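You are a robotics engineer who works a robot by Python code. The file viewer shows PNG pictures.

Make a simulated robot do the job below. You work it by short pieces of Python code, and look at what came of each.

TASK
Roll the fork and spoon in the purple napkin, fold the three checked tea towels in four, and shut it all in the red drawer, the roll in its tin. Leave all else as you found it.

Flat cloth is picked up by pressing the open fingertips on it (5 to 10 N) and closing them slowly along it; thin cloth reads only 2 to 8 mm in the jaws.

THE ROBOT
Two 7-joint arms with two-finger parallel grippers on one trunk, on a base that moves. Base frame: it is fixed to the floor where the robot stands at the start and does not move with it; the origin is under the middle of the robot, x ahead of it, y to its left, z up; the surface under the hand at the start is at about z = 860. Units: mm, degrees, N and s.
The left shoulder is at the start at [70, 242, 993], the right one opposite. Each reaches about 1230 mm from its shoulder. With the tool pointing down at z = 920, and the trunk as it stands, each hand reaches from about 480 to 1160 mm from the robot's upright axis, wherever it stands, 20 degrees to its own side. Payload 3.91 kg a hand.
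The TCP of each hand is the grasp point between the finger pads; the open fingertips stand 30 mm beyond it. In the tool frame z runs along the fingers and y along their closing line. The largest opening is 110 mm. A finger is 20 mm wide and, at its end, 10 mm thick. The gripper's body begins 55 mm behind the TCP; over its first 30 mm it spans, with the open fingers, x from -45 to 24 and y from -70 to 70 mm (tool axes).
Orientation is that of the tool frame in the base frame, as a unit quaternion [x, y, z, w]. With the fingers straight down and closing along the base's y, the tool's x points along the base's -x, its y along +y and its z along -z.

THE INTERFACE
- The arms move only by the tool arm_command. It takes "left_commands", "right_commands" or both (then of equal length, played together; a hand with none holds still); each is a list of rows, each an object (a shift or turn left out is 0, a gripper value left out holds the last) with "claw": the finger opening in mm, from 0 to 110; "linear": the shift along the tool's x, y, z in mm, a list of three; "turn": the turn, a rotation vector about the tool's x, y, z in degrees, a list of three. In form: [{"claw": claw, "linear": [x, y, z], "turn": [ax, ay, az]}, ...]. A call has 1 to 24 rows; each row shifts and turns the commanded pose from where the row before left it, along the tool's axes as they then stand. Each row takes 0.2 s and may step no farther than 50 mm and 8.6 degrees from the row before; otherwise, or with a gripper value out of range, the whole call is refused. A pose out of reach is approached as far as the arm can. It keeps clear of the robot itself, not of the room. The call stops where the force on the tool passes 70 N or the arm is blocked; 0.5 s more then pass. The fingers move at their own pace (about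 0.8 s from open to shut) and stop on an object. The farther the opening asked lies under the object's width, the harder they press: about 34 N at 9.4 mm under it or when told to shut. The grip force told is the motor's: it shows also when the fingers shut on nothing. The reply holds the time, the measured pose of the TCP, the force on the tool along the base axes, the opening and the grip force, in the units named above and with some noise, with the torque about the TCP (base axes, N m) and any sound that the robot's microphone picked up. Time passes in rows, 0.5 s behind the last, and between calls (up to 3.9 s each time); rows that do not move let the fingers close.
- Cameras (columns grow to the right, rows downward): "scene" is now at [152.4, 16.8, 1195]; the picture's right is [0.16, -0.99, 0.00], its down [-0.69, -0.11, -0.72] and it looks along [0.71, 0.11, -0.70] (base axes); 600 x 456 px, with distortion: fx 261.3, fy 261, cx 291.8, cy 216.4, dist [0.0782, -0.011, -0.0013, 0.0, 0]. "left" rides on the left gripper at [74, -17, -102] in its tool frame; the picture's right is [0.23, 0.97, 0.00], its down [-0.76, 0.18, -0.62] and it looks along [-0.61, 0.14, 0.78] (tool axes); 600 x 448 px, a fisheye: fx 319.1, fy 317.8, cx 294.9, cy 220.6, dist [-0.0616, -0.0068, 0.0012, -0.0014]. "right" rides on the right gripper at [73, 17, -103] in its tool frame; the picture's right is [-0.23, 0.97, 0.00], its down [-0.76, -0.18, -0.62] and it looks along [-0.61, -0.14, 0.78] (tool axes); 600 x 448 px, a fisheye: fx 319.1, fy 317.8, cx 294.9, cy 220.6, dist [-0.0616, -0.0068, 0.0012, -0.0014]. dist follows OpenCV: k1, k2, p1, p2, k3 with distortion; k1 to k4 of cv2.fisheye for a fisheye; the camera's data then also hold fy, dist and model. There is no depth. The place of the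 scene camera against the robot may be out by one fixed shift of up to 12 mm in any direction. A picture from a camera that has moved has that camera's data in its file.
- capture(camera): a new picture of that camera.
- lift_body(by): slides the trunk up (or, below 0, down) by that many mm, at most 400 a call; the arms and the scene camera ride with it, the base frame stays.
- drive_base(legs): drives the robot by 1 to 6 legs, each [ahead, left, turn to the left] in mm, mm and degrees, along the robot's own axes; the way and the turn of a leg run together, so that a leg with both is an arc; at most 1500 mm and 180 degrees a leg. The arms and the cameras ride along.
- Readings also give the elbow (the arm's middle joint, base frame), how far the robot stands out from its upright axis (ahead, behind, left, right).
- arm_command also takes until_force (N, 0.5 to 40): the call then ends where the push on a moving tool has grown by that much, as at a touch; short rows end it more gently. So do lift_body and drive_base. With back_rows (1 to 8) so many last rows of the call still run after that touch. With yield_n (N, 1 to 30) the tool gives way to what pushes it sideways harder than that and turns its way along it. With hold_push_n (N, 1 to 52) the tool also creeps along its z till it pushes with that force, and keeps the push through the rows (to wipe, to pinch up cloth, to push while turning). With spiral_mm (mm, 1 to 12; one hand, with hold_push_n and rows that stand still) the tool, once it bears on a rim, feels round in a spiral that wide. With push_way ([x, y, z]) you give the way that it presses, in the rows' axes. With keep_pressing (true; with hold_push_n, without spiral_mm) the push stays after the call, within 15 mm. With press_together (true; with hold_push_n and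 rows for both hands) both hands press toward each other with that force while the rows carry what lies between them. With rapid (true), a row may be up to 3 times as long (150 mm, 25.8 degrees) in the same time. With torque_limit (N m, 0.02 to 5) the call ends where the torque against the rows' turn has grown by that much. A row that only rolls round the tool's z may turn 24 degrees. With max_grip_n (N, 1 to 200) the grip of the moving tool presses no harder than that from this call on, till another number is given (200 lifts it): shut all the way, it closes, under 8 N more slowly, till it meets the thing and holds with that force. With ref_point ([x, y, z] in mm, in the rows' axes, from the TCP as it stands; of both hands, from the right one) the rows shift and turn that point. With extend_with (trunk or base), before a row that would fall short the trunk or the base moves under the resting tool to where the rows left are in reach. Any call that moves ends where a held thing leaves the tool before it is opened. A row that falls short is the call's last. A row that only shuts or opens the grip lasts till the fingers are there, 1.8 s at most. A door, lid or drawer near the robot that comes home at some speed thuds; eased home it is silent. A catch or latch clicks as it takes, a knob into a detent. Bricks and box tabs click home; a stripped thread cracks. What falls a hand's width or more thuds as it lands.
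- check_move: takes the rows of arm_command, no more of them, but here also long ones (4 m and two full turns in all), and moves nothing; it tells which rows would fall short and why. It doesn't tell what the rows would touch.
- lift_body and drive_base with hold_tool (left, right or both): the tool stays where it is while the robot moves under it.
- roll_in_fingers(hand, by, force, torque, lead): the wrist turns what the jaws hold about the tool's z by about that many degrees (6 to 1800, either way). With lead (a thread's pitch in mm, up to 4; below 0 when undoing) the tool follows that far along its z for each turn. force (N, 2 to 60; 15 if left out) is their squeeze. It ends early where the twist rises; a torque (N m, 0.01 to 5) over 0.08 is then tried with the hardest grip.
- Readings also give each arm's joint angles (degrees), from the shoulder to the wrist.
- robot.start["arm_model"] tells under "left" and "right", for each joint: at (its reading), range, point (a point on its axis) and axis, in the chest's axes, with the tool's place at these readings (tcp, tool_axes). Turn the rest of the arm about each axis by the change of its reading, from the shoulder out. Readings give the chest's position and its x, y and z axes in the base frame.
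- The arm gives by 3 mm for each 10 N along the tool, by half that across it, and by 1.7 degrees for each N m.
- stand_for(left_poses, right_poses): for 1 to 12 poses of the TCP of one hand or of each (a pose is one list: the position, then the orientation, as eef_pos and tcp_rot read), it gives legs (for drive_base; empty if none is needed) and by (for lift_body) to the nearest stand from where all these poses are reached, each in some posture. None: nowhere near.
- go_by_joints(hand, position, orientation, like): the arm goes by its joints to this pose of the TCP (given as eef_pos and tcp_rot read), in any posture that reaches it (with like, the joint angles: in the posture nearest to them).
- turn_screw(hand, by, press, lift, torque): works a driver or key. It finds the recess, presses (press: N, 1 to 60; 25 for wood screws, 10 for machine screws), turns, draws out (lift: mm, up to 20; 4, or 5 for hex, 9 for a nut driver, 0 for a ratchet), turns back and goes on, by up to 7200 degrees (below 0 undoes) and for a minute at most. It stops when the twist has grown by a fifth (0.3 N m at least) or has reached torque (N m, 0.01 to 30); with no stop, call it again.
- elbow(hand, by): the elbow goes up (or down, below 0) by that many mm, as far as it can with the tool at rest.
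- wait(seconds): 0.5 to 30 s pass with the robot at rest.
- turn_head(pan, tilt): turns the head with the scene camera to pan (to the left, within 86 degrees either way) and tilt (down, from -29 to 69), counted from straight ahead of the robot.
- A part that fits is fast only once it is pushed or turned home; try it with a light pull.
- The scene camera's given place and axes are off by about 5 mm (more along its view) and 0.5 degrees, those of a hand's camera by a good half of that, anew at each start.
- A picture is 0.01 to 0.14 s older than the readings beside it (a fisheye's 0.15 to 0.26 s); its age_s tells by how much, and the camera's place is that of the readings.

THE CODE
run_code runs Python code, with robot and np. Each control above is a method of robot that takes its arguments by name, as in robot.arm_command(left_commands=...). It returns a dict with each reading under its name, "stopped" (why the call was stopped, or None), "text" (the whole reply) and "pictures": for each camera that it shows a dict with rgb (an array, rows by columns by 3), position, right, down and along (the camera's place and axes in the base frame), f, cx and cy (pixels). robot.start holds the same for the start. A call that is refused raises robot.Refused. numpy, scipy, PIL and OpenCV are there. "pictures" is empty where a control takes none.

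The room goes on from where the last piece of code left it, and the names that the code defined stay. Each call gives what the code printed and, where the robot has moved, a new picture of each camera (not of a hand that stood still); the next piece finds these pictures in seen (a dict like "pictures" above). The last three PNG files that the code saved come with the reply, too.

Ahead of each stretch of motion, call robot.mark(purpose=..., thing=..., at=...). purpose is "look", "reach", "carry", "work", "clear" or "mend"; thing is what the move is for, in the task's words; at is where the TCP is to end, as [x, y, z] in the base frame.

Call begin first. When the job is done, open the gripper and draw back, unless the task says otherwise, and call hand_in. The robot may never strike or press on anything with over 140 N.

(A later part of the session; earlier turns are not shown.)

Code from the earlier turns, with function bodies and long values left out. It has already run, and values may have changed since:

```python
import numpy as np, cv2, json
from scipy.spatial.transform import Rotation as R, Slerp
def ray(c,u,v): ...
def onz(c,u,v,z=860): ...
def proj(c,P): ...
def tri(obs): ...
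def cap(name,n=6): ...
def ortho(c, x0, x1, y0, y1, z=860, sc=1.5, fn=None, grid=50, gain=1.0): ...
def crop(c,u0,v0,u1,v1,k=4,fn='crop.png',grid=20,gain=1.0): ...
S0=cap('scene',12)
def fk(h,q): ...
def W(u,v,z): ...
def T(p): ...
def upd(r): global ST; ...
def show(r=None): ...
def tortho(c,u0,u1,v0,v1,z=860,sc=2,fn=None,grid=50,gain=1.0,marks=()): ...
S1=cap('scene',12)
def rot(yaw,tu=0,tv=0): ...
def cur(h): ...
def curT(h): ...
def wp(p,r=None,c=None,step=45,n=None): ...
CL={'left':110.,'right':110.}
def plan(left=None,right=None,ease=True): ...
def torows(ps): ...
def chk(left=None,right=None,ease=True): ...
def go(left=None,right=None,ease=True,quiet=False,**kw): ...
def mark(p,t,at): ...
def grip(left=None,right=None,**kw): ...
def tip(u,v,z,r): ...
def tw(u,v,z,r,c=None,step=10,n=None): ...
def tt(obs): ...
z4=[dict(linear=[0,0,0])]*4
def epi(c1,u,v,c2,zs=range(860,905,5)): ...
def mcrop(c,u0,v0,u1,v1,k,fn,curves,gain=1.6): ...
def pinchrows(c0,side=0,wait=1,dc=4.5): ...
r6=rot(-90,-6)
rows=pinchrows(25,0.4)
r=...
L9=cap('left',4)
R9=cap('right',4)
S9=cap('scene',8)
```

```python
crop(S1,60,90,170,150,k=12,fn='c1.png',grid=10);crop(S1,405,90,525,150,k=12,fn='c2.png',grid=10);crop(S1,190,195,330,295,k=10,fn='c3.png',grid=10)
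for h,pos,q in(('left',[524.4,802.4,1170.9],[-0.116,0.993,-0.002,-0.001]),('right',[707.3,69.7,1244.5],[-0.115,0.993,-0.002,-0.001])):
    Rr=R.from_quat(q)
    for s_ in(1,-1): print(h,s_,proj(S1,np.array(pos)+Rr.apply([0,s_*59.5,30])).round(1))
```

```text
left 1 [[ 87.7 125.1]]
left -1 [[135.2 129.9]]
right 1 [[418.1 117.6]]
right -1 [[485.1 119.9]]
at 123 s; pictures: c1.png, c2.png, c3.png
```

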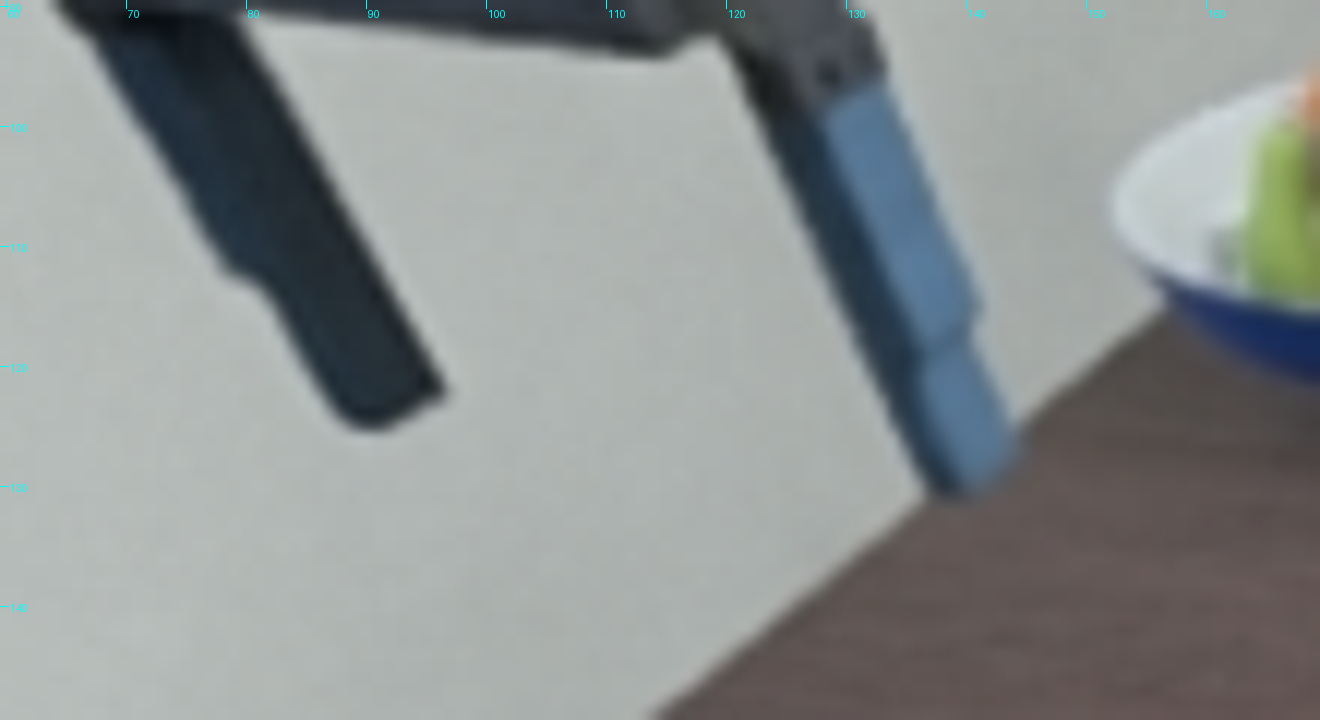

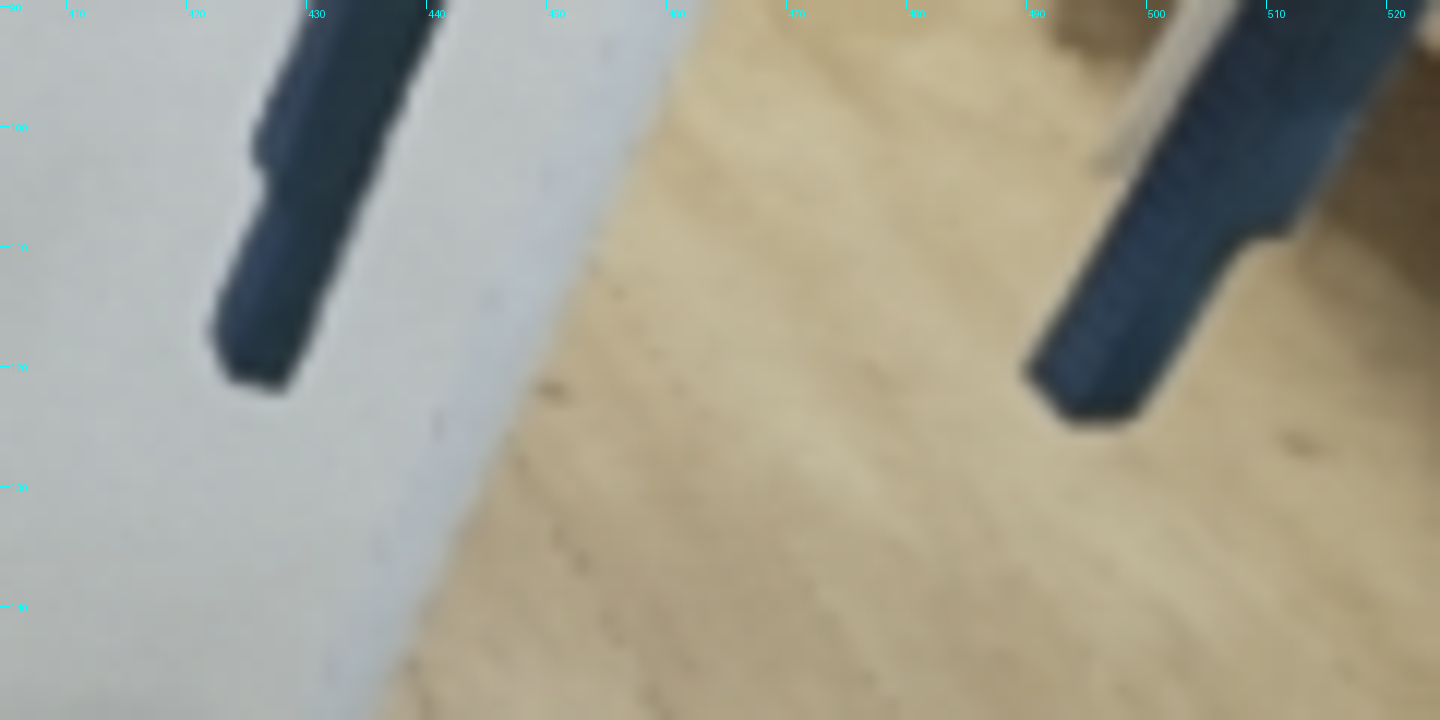

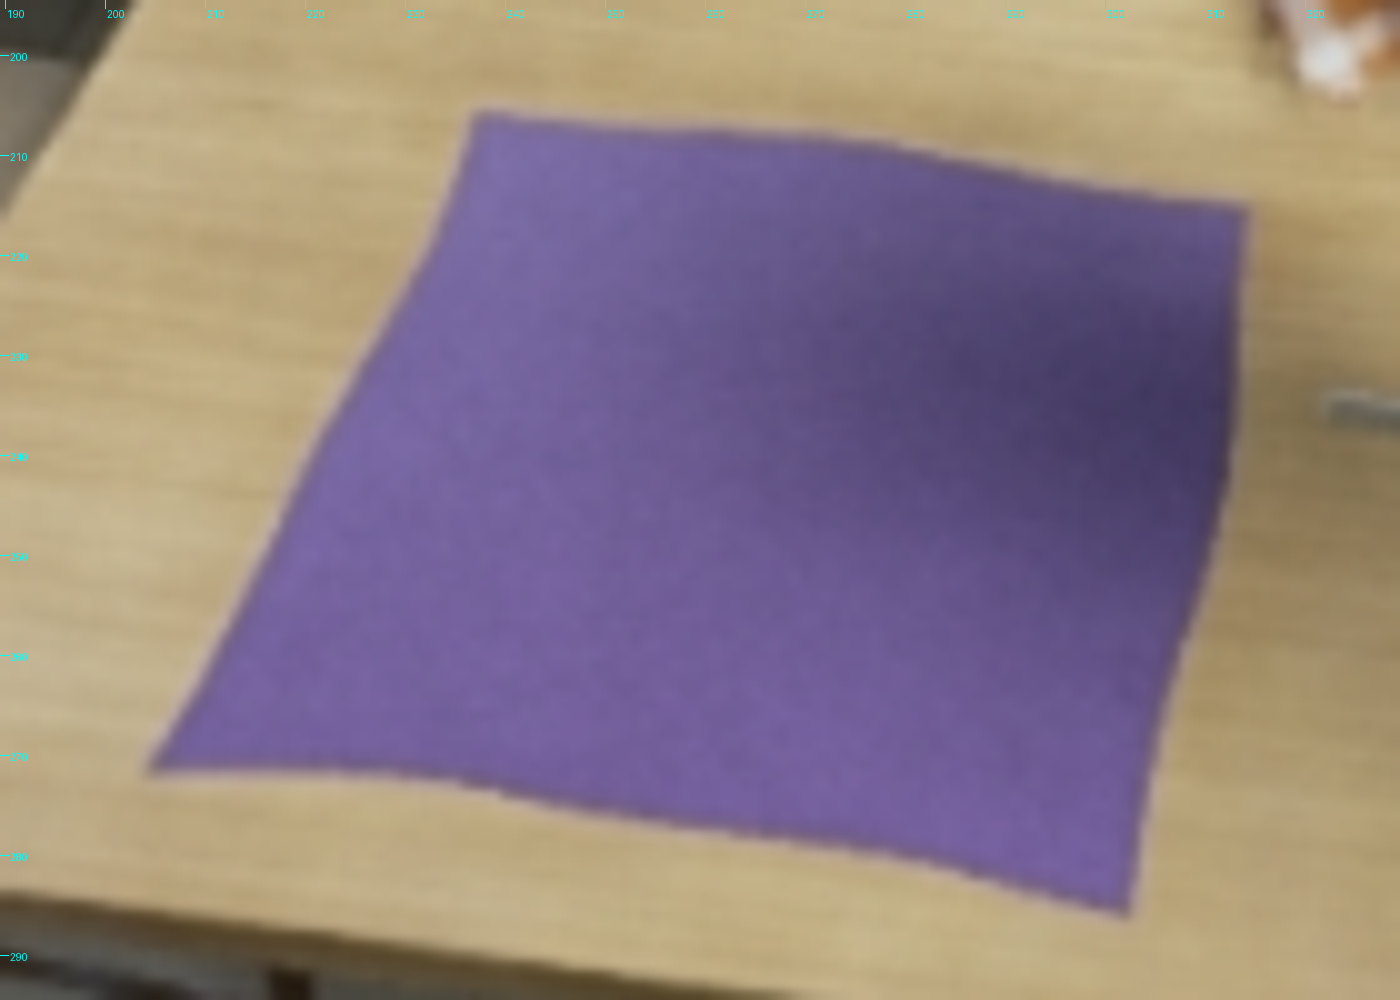

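```python
from scipy.optimize import least_squares
def fixcam(c,x):
    c=dict(c);M=np.stack([c['right'],c['down'],c['along']],1)
    c['position']=np.array(c['position'])+M@x[:3];M2=M@R.from_rotvec(np.radians(x[3:6])).as_matrix()
    c['right'],c['down'],c['along']=M2.T;return c
obs=[]
for h,pos,q,px in(('left',[524.4,802.4,1170.9],[-0.116,0.993,-0.002,-0.001],[(92,123.6),(140.7,129)]),('right',[707.3,69.7,1244.5],[-0.115,0.993,-0.002,-0.001],[(424.8,120),(494.3,122.6)])):
    for s_,p in zip((1,-1),px): obs.append((S1,np.array(pos)+R.from_quat(q).apply([0,s_*59.5,30]),p))
FLc=W(302.6,791,861);FRc=W(303,531,861);NLc=W(40.5,795.5,861)
obs+=[(S1,FLc,(236.8,205.5)),(S1,FRc,(314.5,215)),(S1,NLc,(204,271.6)),(S0,FLc,(91,146.5)),(S0,FRc,(204.6,145.3)),(S0,NLc,(11.5,227))]
def res(x): return np.concatenate([proj(fixcam(c,x),P)[0]-np.array(p) for c,P,p in obs]+[x[:3]/10*.5,x[3:]/.5*.5])
XS=least_squares(res,np.zeros(6)).x;print(XS.round(2),res(XS).round(1))
_cap=cap
def cap(name,n=6):
    c=_cap(name,n);return fixcam(c,XS) if name=='scene' else c
S9=fixcam(S9,XS);S1c=fixcam(S1,XS)
print('fold corner',tt([(L9,283,102),(S9,216,249.5)]),'bight corner',tt([(L9,455,172),(S9,231.5,217.5)]))
for z in (865,875,885,895):
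    print(z,[T(onz(L9,*p,z=z)).round(0)[:2].tolist() for p in [(283,102),(276,170),(270,230),(268,266)]],[T(onz(S9,*p,z=z)).round(0)[:2].tolist() for p in [(216,249.5),(228,249.5),(240,247.5),(252,245)]])
print([T(onz(S1c,*p)).round() for p in [(556,344),(150,279),(229,153),(463,172)]])
```

```text
[-10.95  -7.37   0.08  -0.5   -0.08  -0.54] [ 1.4  0.2  0.1  0.1  0.8 -0.3 -1.   0.1  0.3 -0.4  0.2 -0.5 -0.2 -0.6
 -0.2 -0.   0.3  0.3 -1.   0.6 -0.5 -0.4  0.  -0.5 -0.1 -0.5]
fold corner (array([107.6, 784.2, 868.1]), array([0.9, 0.9])) bight corner (array([220.5, 775.9, 885.1]), array([1.4, 1.4]))
865 [[108.0, 783.0], [114.0, 736.0], [119.0, 685.0], [125.0, 646.0]] [[109.0, 786.0], [114.0, 754.0], [127.0, 723.0], [141.0, 692.0]]
875 [[108.0, 786.0], [113.0, 742.0], [119.0, 693.0], [124.0, 657.0]] [[102.0, 781.0], [107.0, 749.0], [119.0, 719.0], [133.0, 689.0]]
885 [[108.0, 789.0], [113.0, 747.0], [118.0, 702.0], [122.0, 667.0]] [[95.0, 777.0], [100.0, 745.0], [112.0, 716.0], [126.0, 686.0]]
895 [[107.0, 792.0], [112.0, 753.0], [117.0, 710.0], [121.0, 678.0]] [[88.0, 772.0], [93.0, 741.0], [105.0, 712.0], [118.0, 683.0]]
[array([  6.,   2., 860.]), array([ -2., 918., 860.]), array([610., 925., 860.]), array([629.,   6., 860.])]
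at 123 s; pictures: none, as the robot has not moved
```

```python
mark('work','purple napkin',tip(178,580,937,rot(-90,20)))
r=go(right=[tw(155,581,930,rot(-90,15),step=10),tw(178,580,937,rot(-90,20),step=10)])
L9=cap('left',4);R9=cap('right',4);S9=cap('scene',8)
crop(L9,160,0,540,300,k=3,fn='c1.png',gain=1.6);crop(R9,130,0,510,300,k=3,fn='c2.png',gain=1.8);crop(S9,190,195,330,295,k=10,fn='c3.png',gain=1.5)
```

```text
left T [119.8 764.5 943.4] w 45.0 g 0.1 F [-0.1, 0.0, -0.2] q [89, 64, -102, 129, 81, -80, -24]
right T [188.1 579.6 964.9] w 1.9 g 34.4 F [-0.4, 0.2, 0.2] q [91, 18, -101, 100, -71, 82, -12]
at 125 s; pictures: scene, right, c1.png, c2.png, c3.png
```

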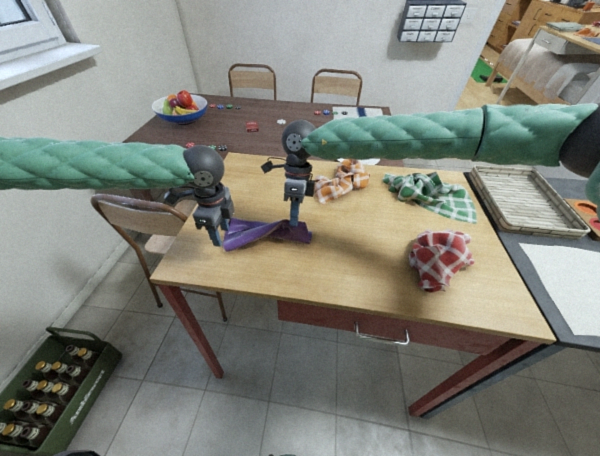

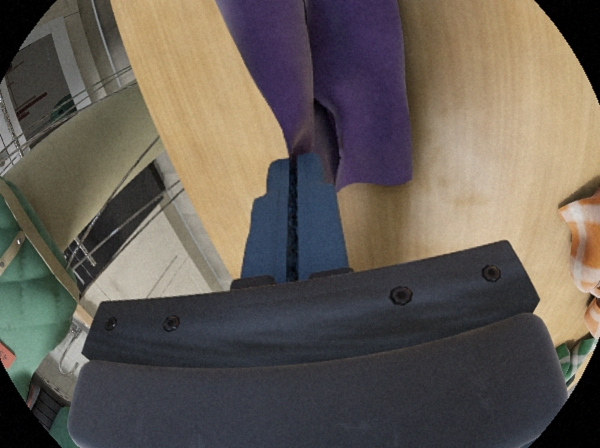

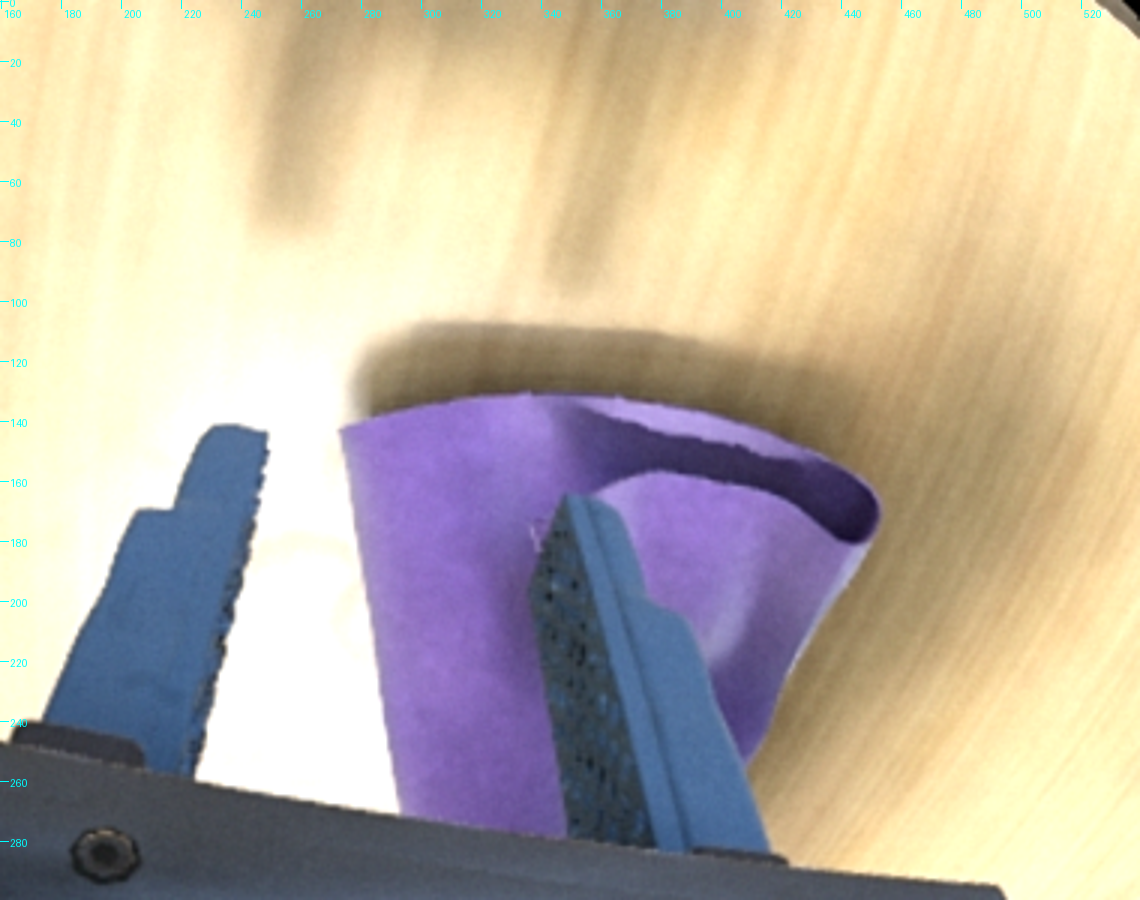

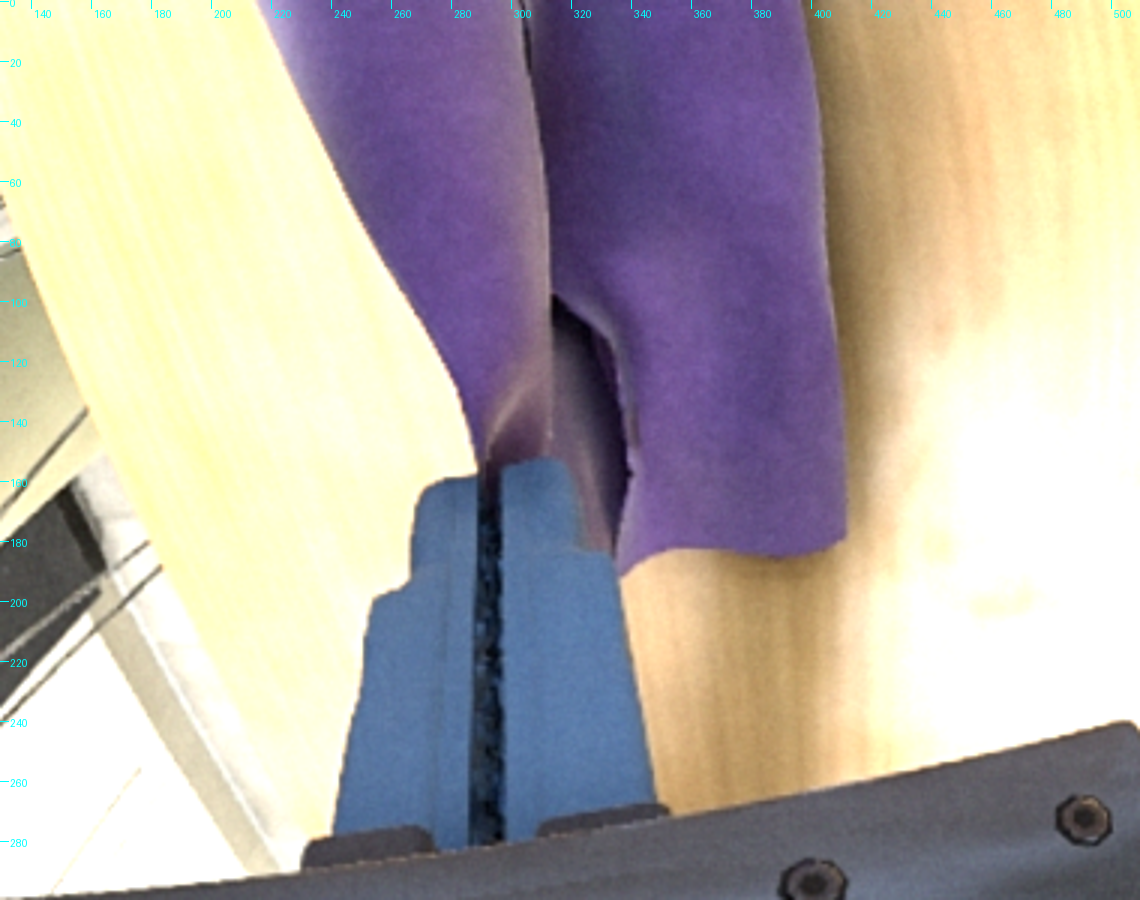

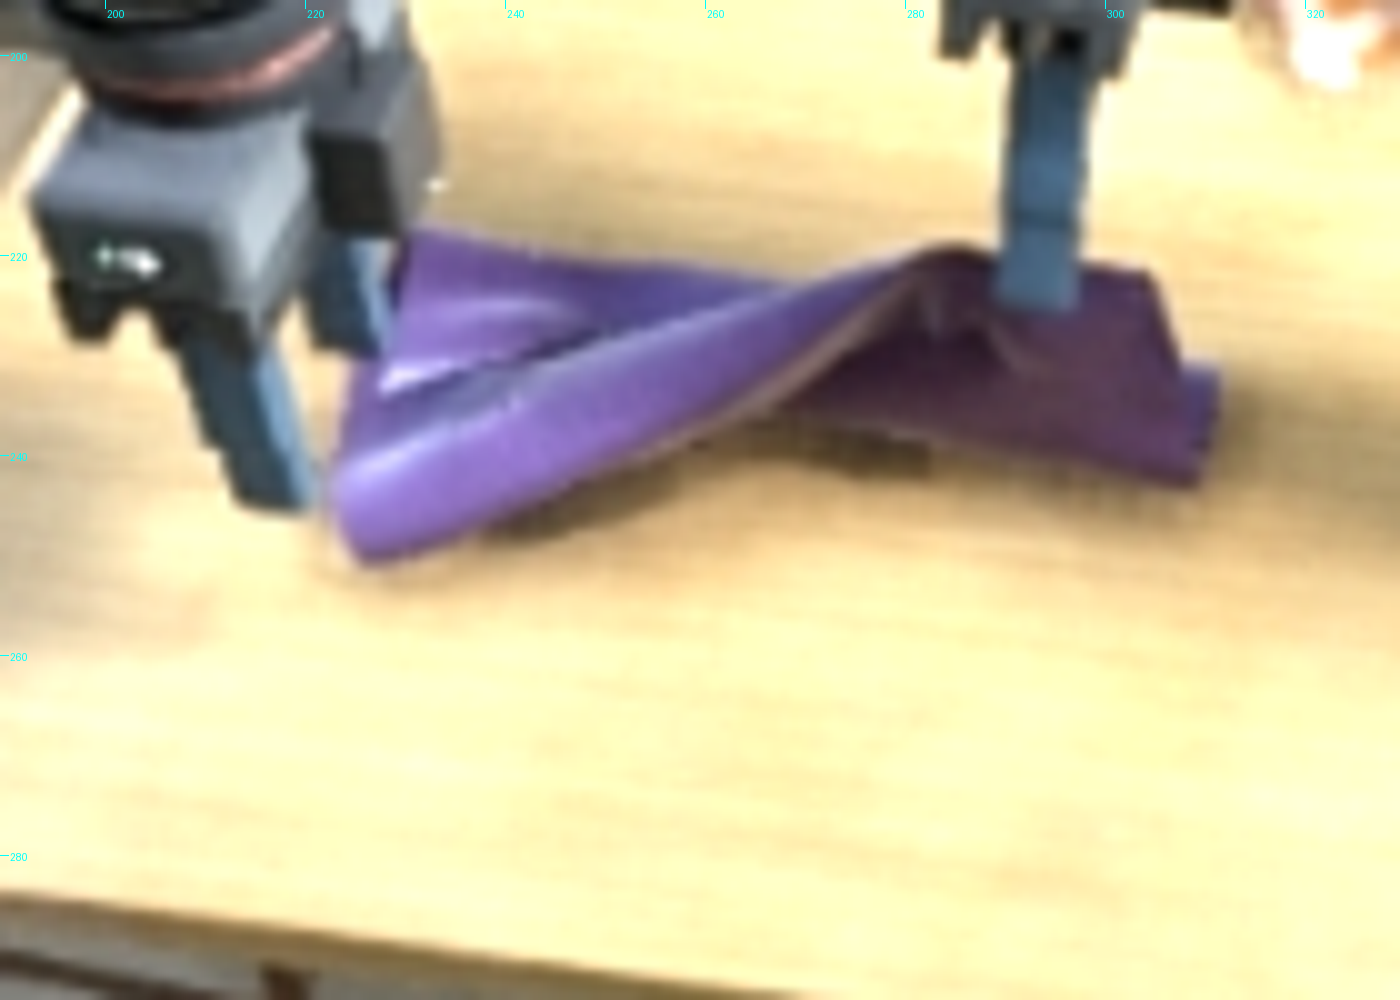

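```python
print('corner',tt([(L9,273,142),(S9,226,251)]),'bight corner',tt([(L9,452,170),(S9,230.5,217.5)]),'arch edge',tt([(L9,330,131),(S9,222.5,242)]))
for z in (862,870,880,890):
    print(z,'L',[T(onz(L9,*p,z=z)).round(0)[:2].tolist() for p in [(273,142),(280,185),(286,230),(293,270)]],'S',[T(onz(S9,*p,z=z)).round(0)[:2].tolist() for p in [(226,251),(235,248),(245,244),(255,240),(265,235)]])
print(T(L9['position']),T(S9['position']))
for z in (870,880,890): print(z,'valley S',[T(onz(S9,*p,z=z)).round(0)[:2].tolist() for p in [(228,235),(238,232),(248,228)]],'L',T(onz(L9,348,165,z)).round())
```

```text
corner (array([107.8, 756.6, 866.9]), array([0.1, 0.1])) bight corner (array([216.4, 777.5, 888.1]), array([0.5, 0.5])) arch edge (array([136.8, 774.8, 870.5]), array([2.6, 2.6]))
862 L [[108.0, 754.0], [119.0, 724.0], [131.0, 685.0], [147.0, 643.0]] S [[111.0, 759.0], [125.0, 738.0], [144.0, 714.0], [163.0, 690.0], [187.0, 666.0]]
870 L [[108.0, 758.0], [118.0, 729.0], [130.0, 692.0], [145.0, 652.0]] S [[105.0, 755.0], [120.0, 734.0], [138.0, 711.0], [157.0, 687.0], [180.0, 664.0]]
880 L [[107.0, 762.0], [117.0, 735.0], [129.0, 700.0], [142.0, 662.0]] S [[98.0, 751.0], [112.0, 730.0], [130.0, 708.0], [149.0, 684.0], [172.0, 661.0]]
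890 L [[107.0, 767.0], [116.0, 741.0], [127.0, 709.0], [140.0, 673.0]] S [[91.0, 747.0], [105.0, 727.0], [123.0, 704.0], [141.0, 681.0], [164.0, 658.0]]
[ 102.26352446  837.57775852 1045.8       ] [-305.88353117  507.26233536 1448.10509123]
870 valley S [[162.0, 770.0], [178.0, 745.0], [199.0, 720.0]] L [157. 753. 870.]
880 valley S [[154.0, 765.0], [170.0, 741.0], [190.0, 717.0]] L [154. 758. 880.]
890 valley S [[146.0, 761.0], [162.0, 737.0], [181.0, 713.0]] L [151. 763. 890.]
at 125 s; pictures: none, as the robot has not moved
```

```python
def rot2(yaw,t): return rot(yaw)*R.from_rotvec([np.radians(t),0,0])
print((rot2(-90,-20).inv()*rot(-90,-20)).magnitude())
rg=rot2(-67,-20)
mark('mend','purple napkin',tip(129,732,867,rg))
r=go(left=[tw(120,738,897,rg,32,step=14),tw(128,732,871,rg,step=9)])
L9=cap('left',4);crop(L9,160,30,540,300,k=3,fn='c1.png',gain=1.6)
S9=cap('scene',8);crop(S9,190,195,330,295,k=10,fn='c3.png',gain=1.5)
```

```text
6.293006791785825e-17
left T [118.7 728.  899.5] w 31.9 g 0.1 F [-0.2, 0.2, 0.0] q [84, 60, -105, 135, 53, -82, 14]
right T [188.3 579.5 965.3] w 1.9 g 34.0 F [-0.3, 0.3, -0.2] q [91, 18, -101, 100, -71, 83, -12]
at 128 s; pictures: scene, left, c1.png, c3.png
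```

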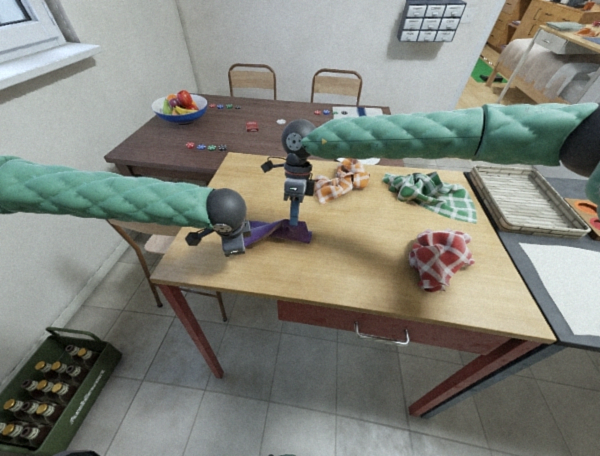

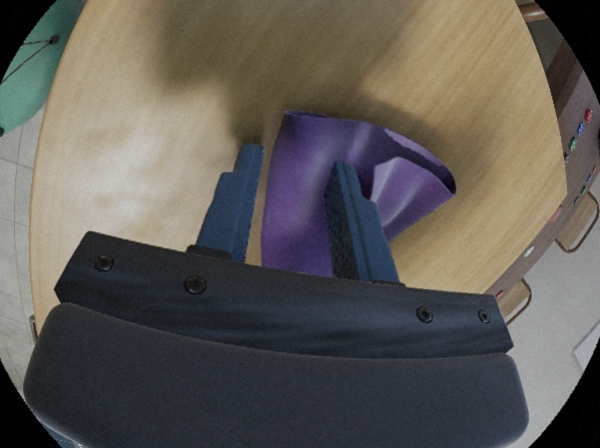

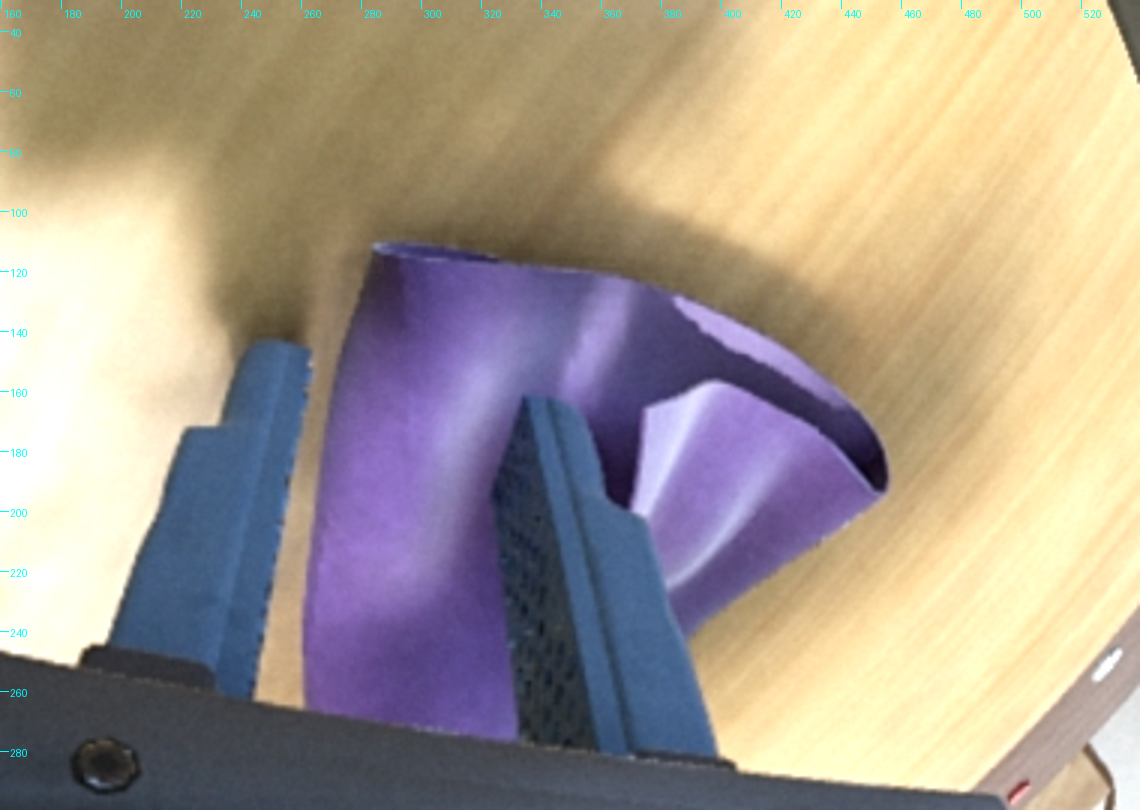

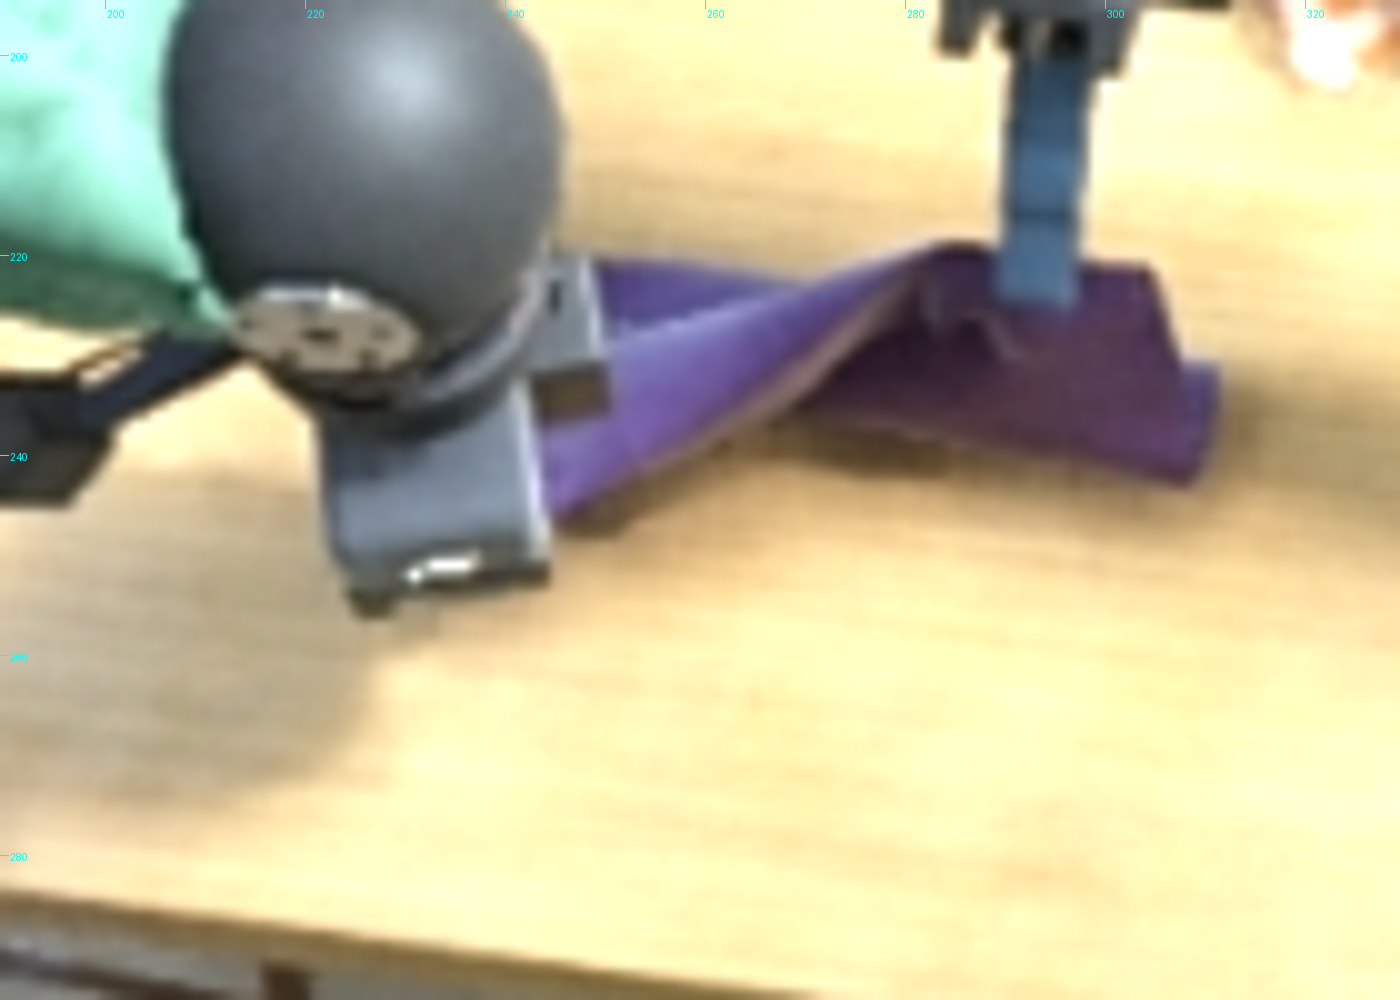

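```python
r=go(left=[tw(130,733,868.5,rg,20,n=2),tw(131,733,866,rg,9,n=2),tw(131,733,866,rg,0,n=1),tw(131,733,866,rg,0,n=1)],ease=False)
L9=cap('left',4);crop(L9,160,30,540,300,k=3,fn='c1.png',gain=1.6)
```

```text
left T [121.4 729.  894.9] w 4.6 g 4.7 F [-0.1, 0.5, 1.9] q [84, 59, -106, 134, 53, -82, 14]
right T [188.3 579.5 965.3] w 1.9 g 33.7 F [-0.5, 0.1, 0.1] q [91, 18, -101, 100, -71, 83, -12]
at 134 s; pictures: scene, left, c1.png
```

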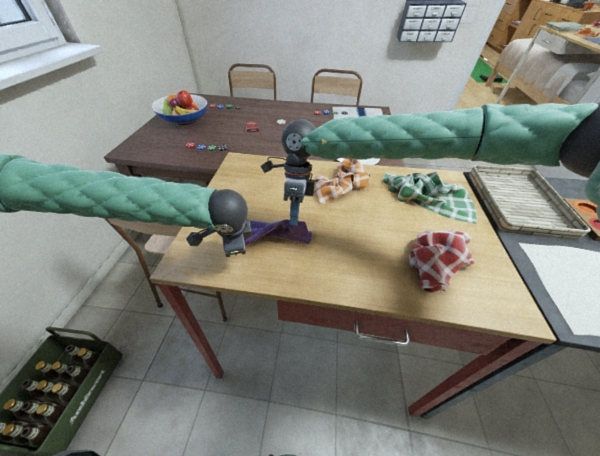

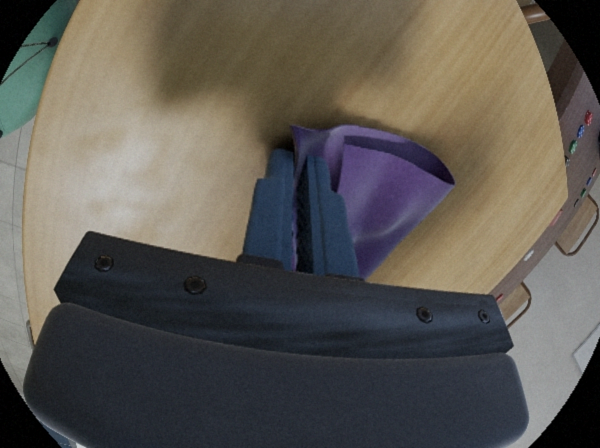

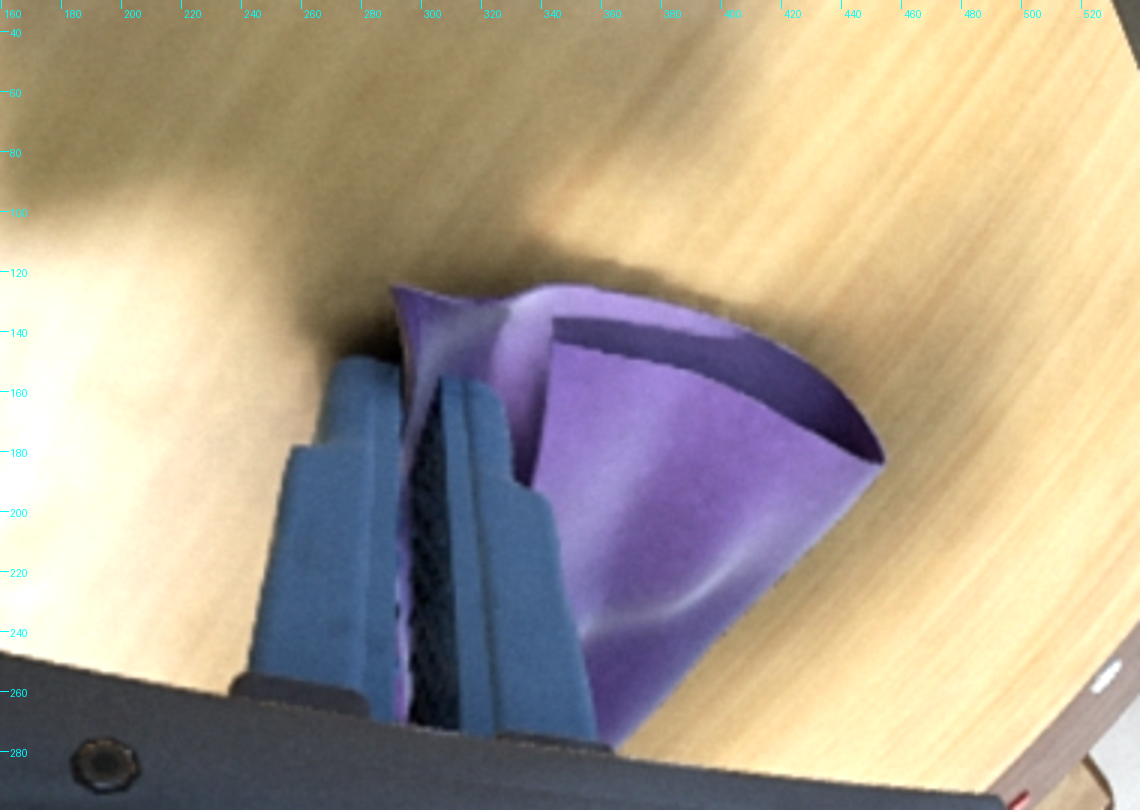

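```python
mark('work','purple napkin',tip(186,756,918,rot(-90,15)))
Lw=[tw(134,735,878,rot2(-68,-17),step=5),tw(145,742,897,rot2(-74,-9)),tw(163,750,912,rot2(-82,3)),tw(186,756,918,rot2(-90,15))]
Rw=[None,tw(180,580,936,rot(-90,20)),tw(186,580,935,rot(-90,21)),tw(194,580,933,rot(-90,22))]
r=go(Lw,Rw)
L9=cap('left',4);R9=cap('right',4);S9=cap('scene',8)
crop(L9,160,0,540,300,k=3,fn='c1.png',gain=1.6);crop(R9,130,0,510,300,k=3,fn='c2.png',gain=1.8);crop(S9,190,195,330,295,k=10,fn='c3.png',gain=1.5)
```

```text
left T [193.7 755.8 946. ] w 2.1 g 34.0 F [0.0, -0.2, -0.3] q [90, 56, -101, 113, 97, -88, -34]
right T [205.2 580.2 960.8] w 1.9 g 33.8 F [-0.1, 0.2, 0.3] q [90, 18, -101, 96, -70, 84, -15]
at 138 s; pictures: scene, right, left, c1.png, c2.png, c3.png
```

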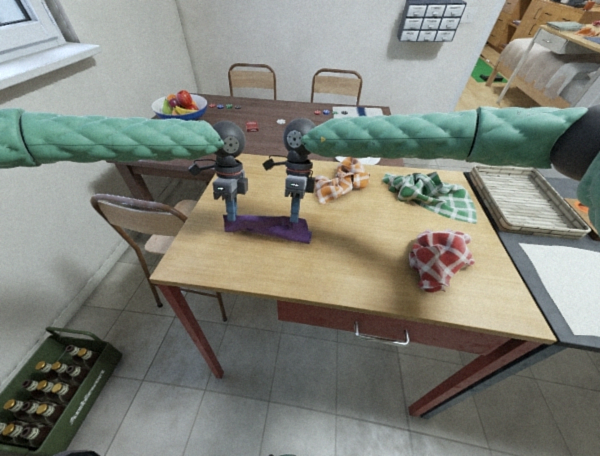

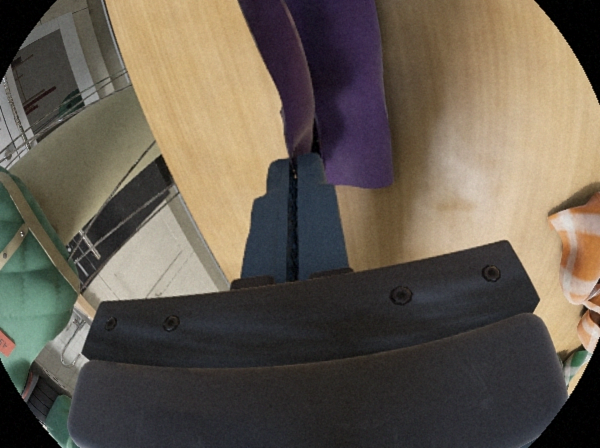

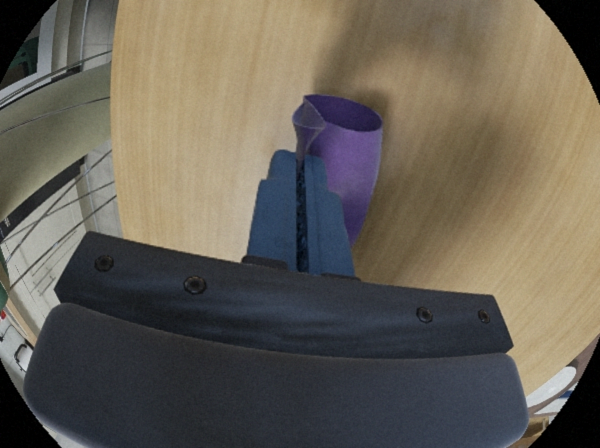

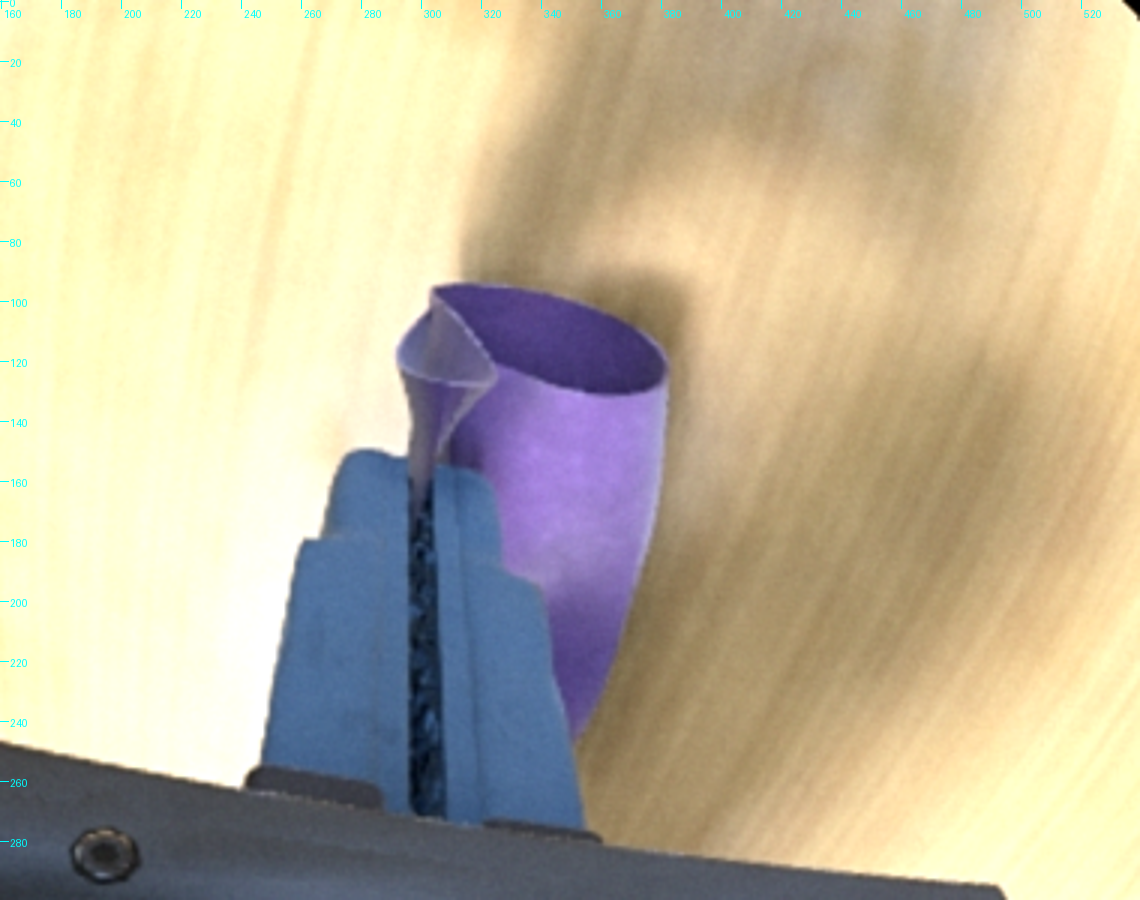

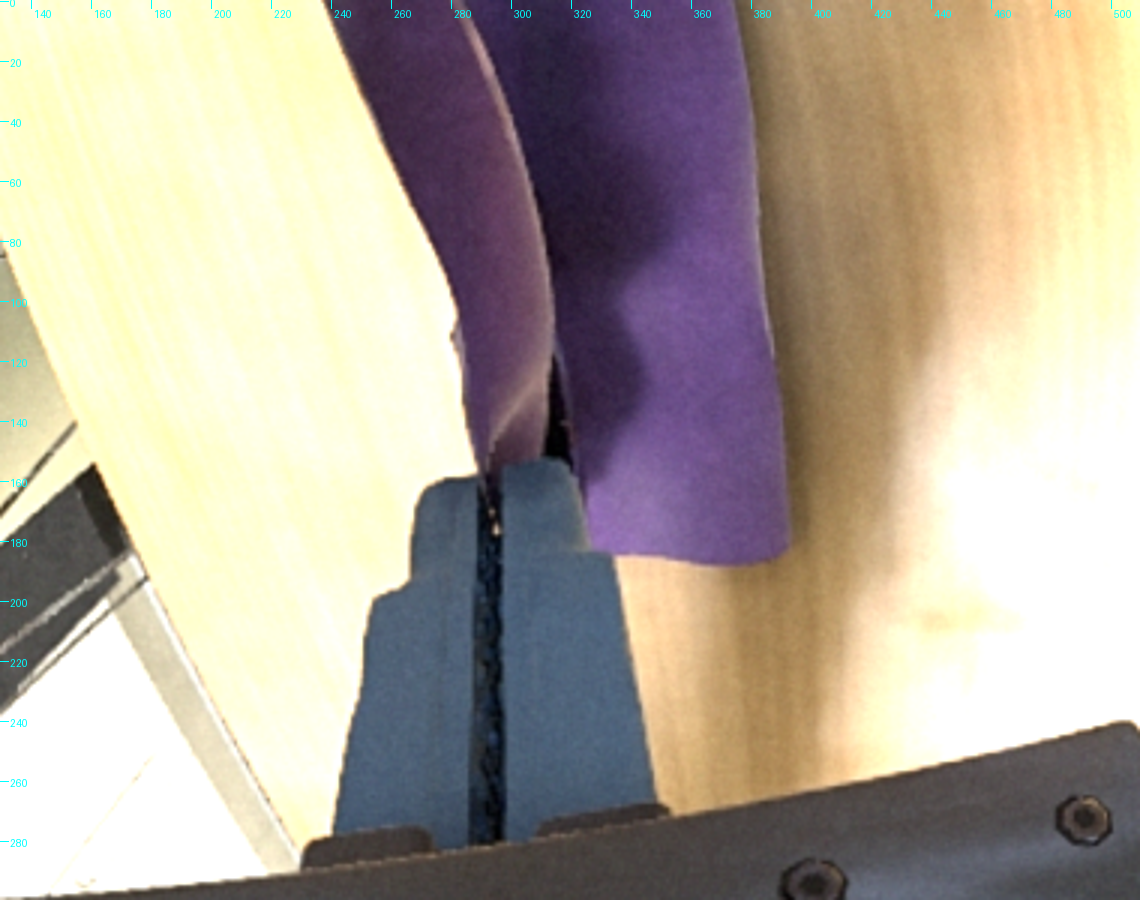

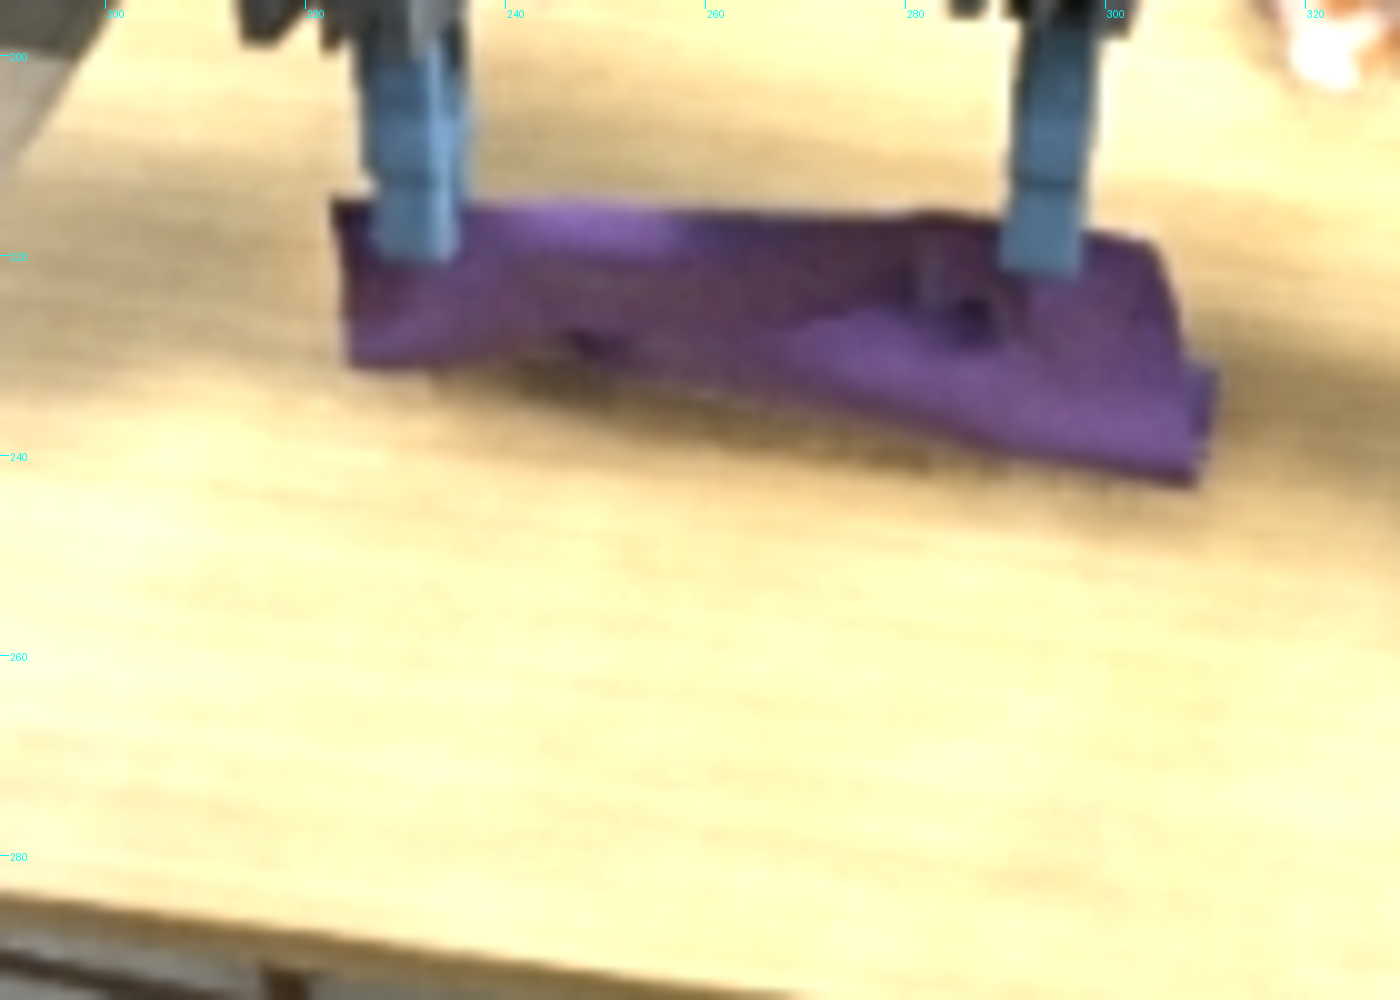

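```python
mark('work','purple napkin',tip(243,580,875,rot(-90,35)))
Lw=[tw(208,757,912,rot(-90,26)),tw(226,758,898,rot(-90,36)),tw(236,758,882,rot(-90,44),step=7)]
Rw=[tw(218,580,920,rot(-90,27)),tw(236,580,898,rot(-90,32)),tw(243,580,875,rot(-90,35),step=7)]
r=go(Lw,Rw)
L9=cap('left',4);R9=cap('right',4);S9=cap('scene',8)
crop(L9,130,0,510,300,k=3,fn='c1.png',gain=1.6);crop(R9,130,0,510,300,k=3,fn='c2.png',gain=1.8);crop(S9,200,185,340,265,k=10,fn='c3.png',gain=1.5)
```

```text
left T [257.2 757.5 903.8] w 2.1 g 34.3 F [0.0, -0.2, -0.4] q [84, 44, -102, 89, 117, -105, -45]
right T [260.2 580.1 899.2] w 1.9 g 34.5 F [-0.6, 0.5, 0.1] q [84, 13, -100, 80, -62, 92, -26]
at 141 s; pictures: scene, right, left, c1.png, c2.png, c3.png
```

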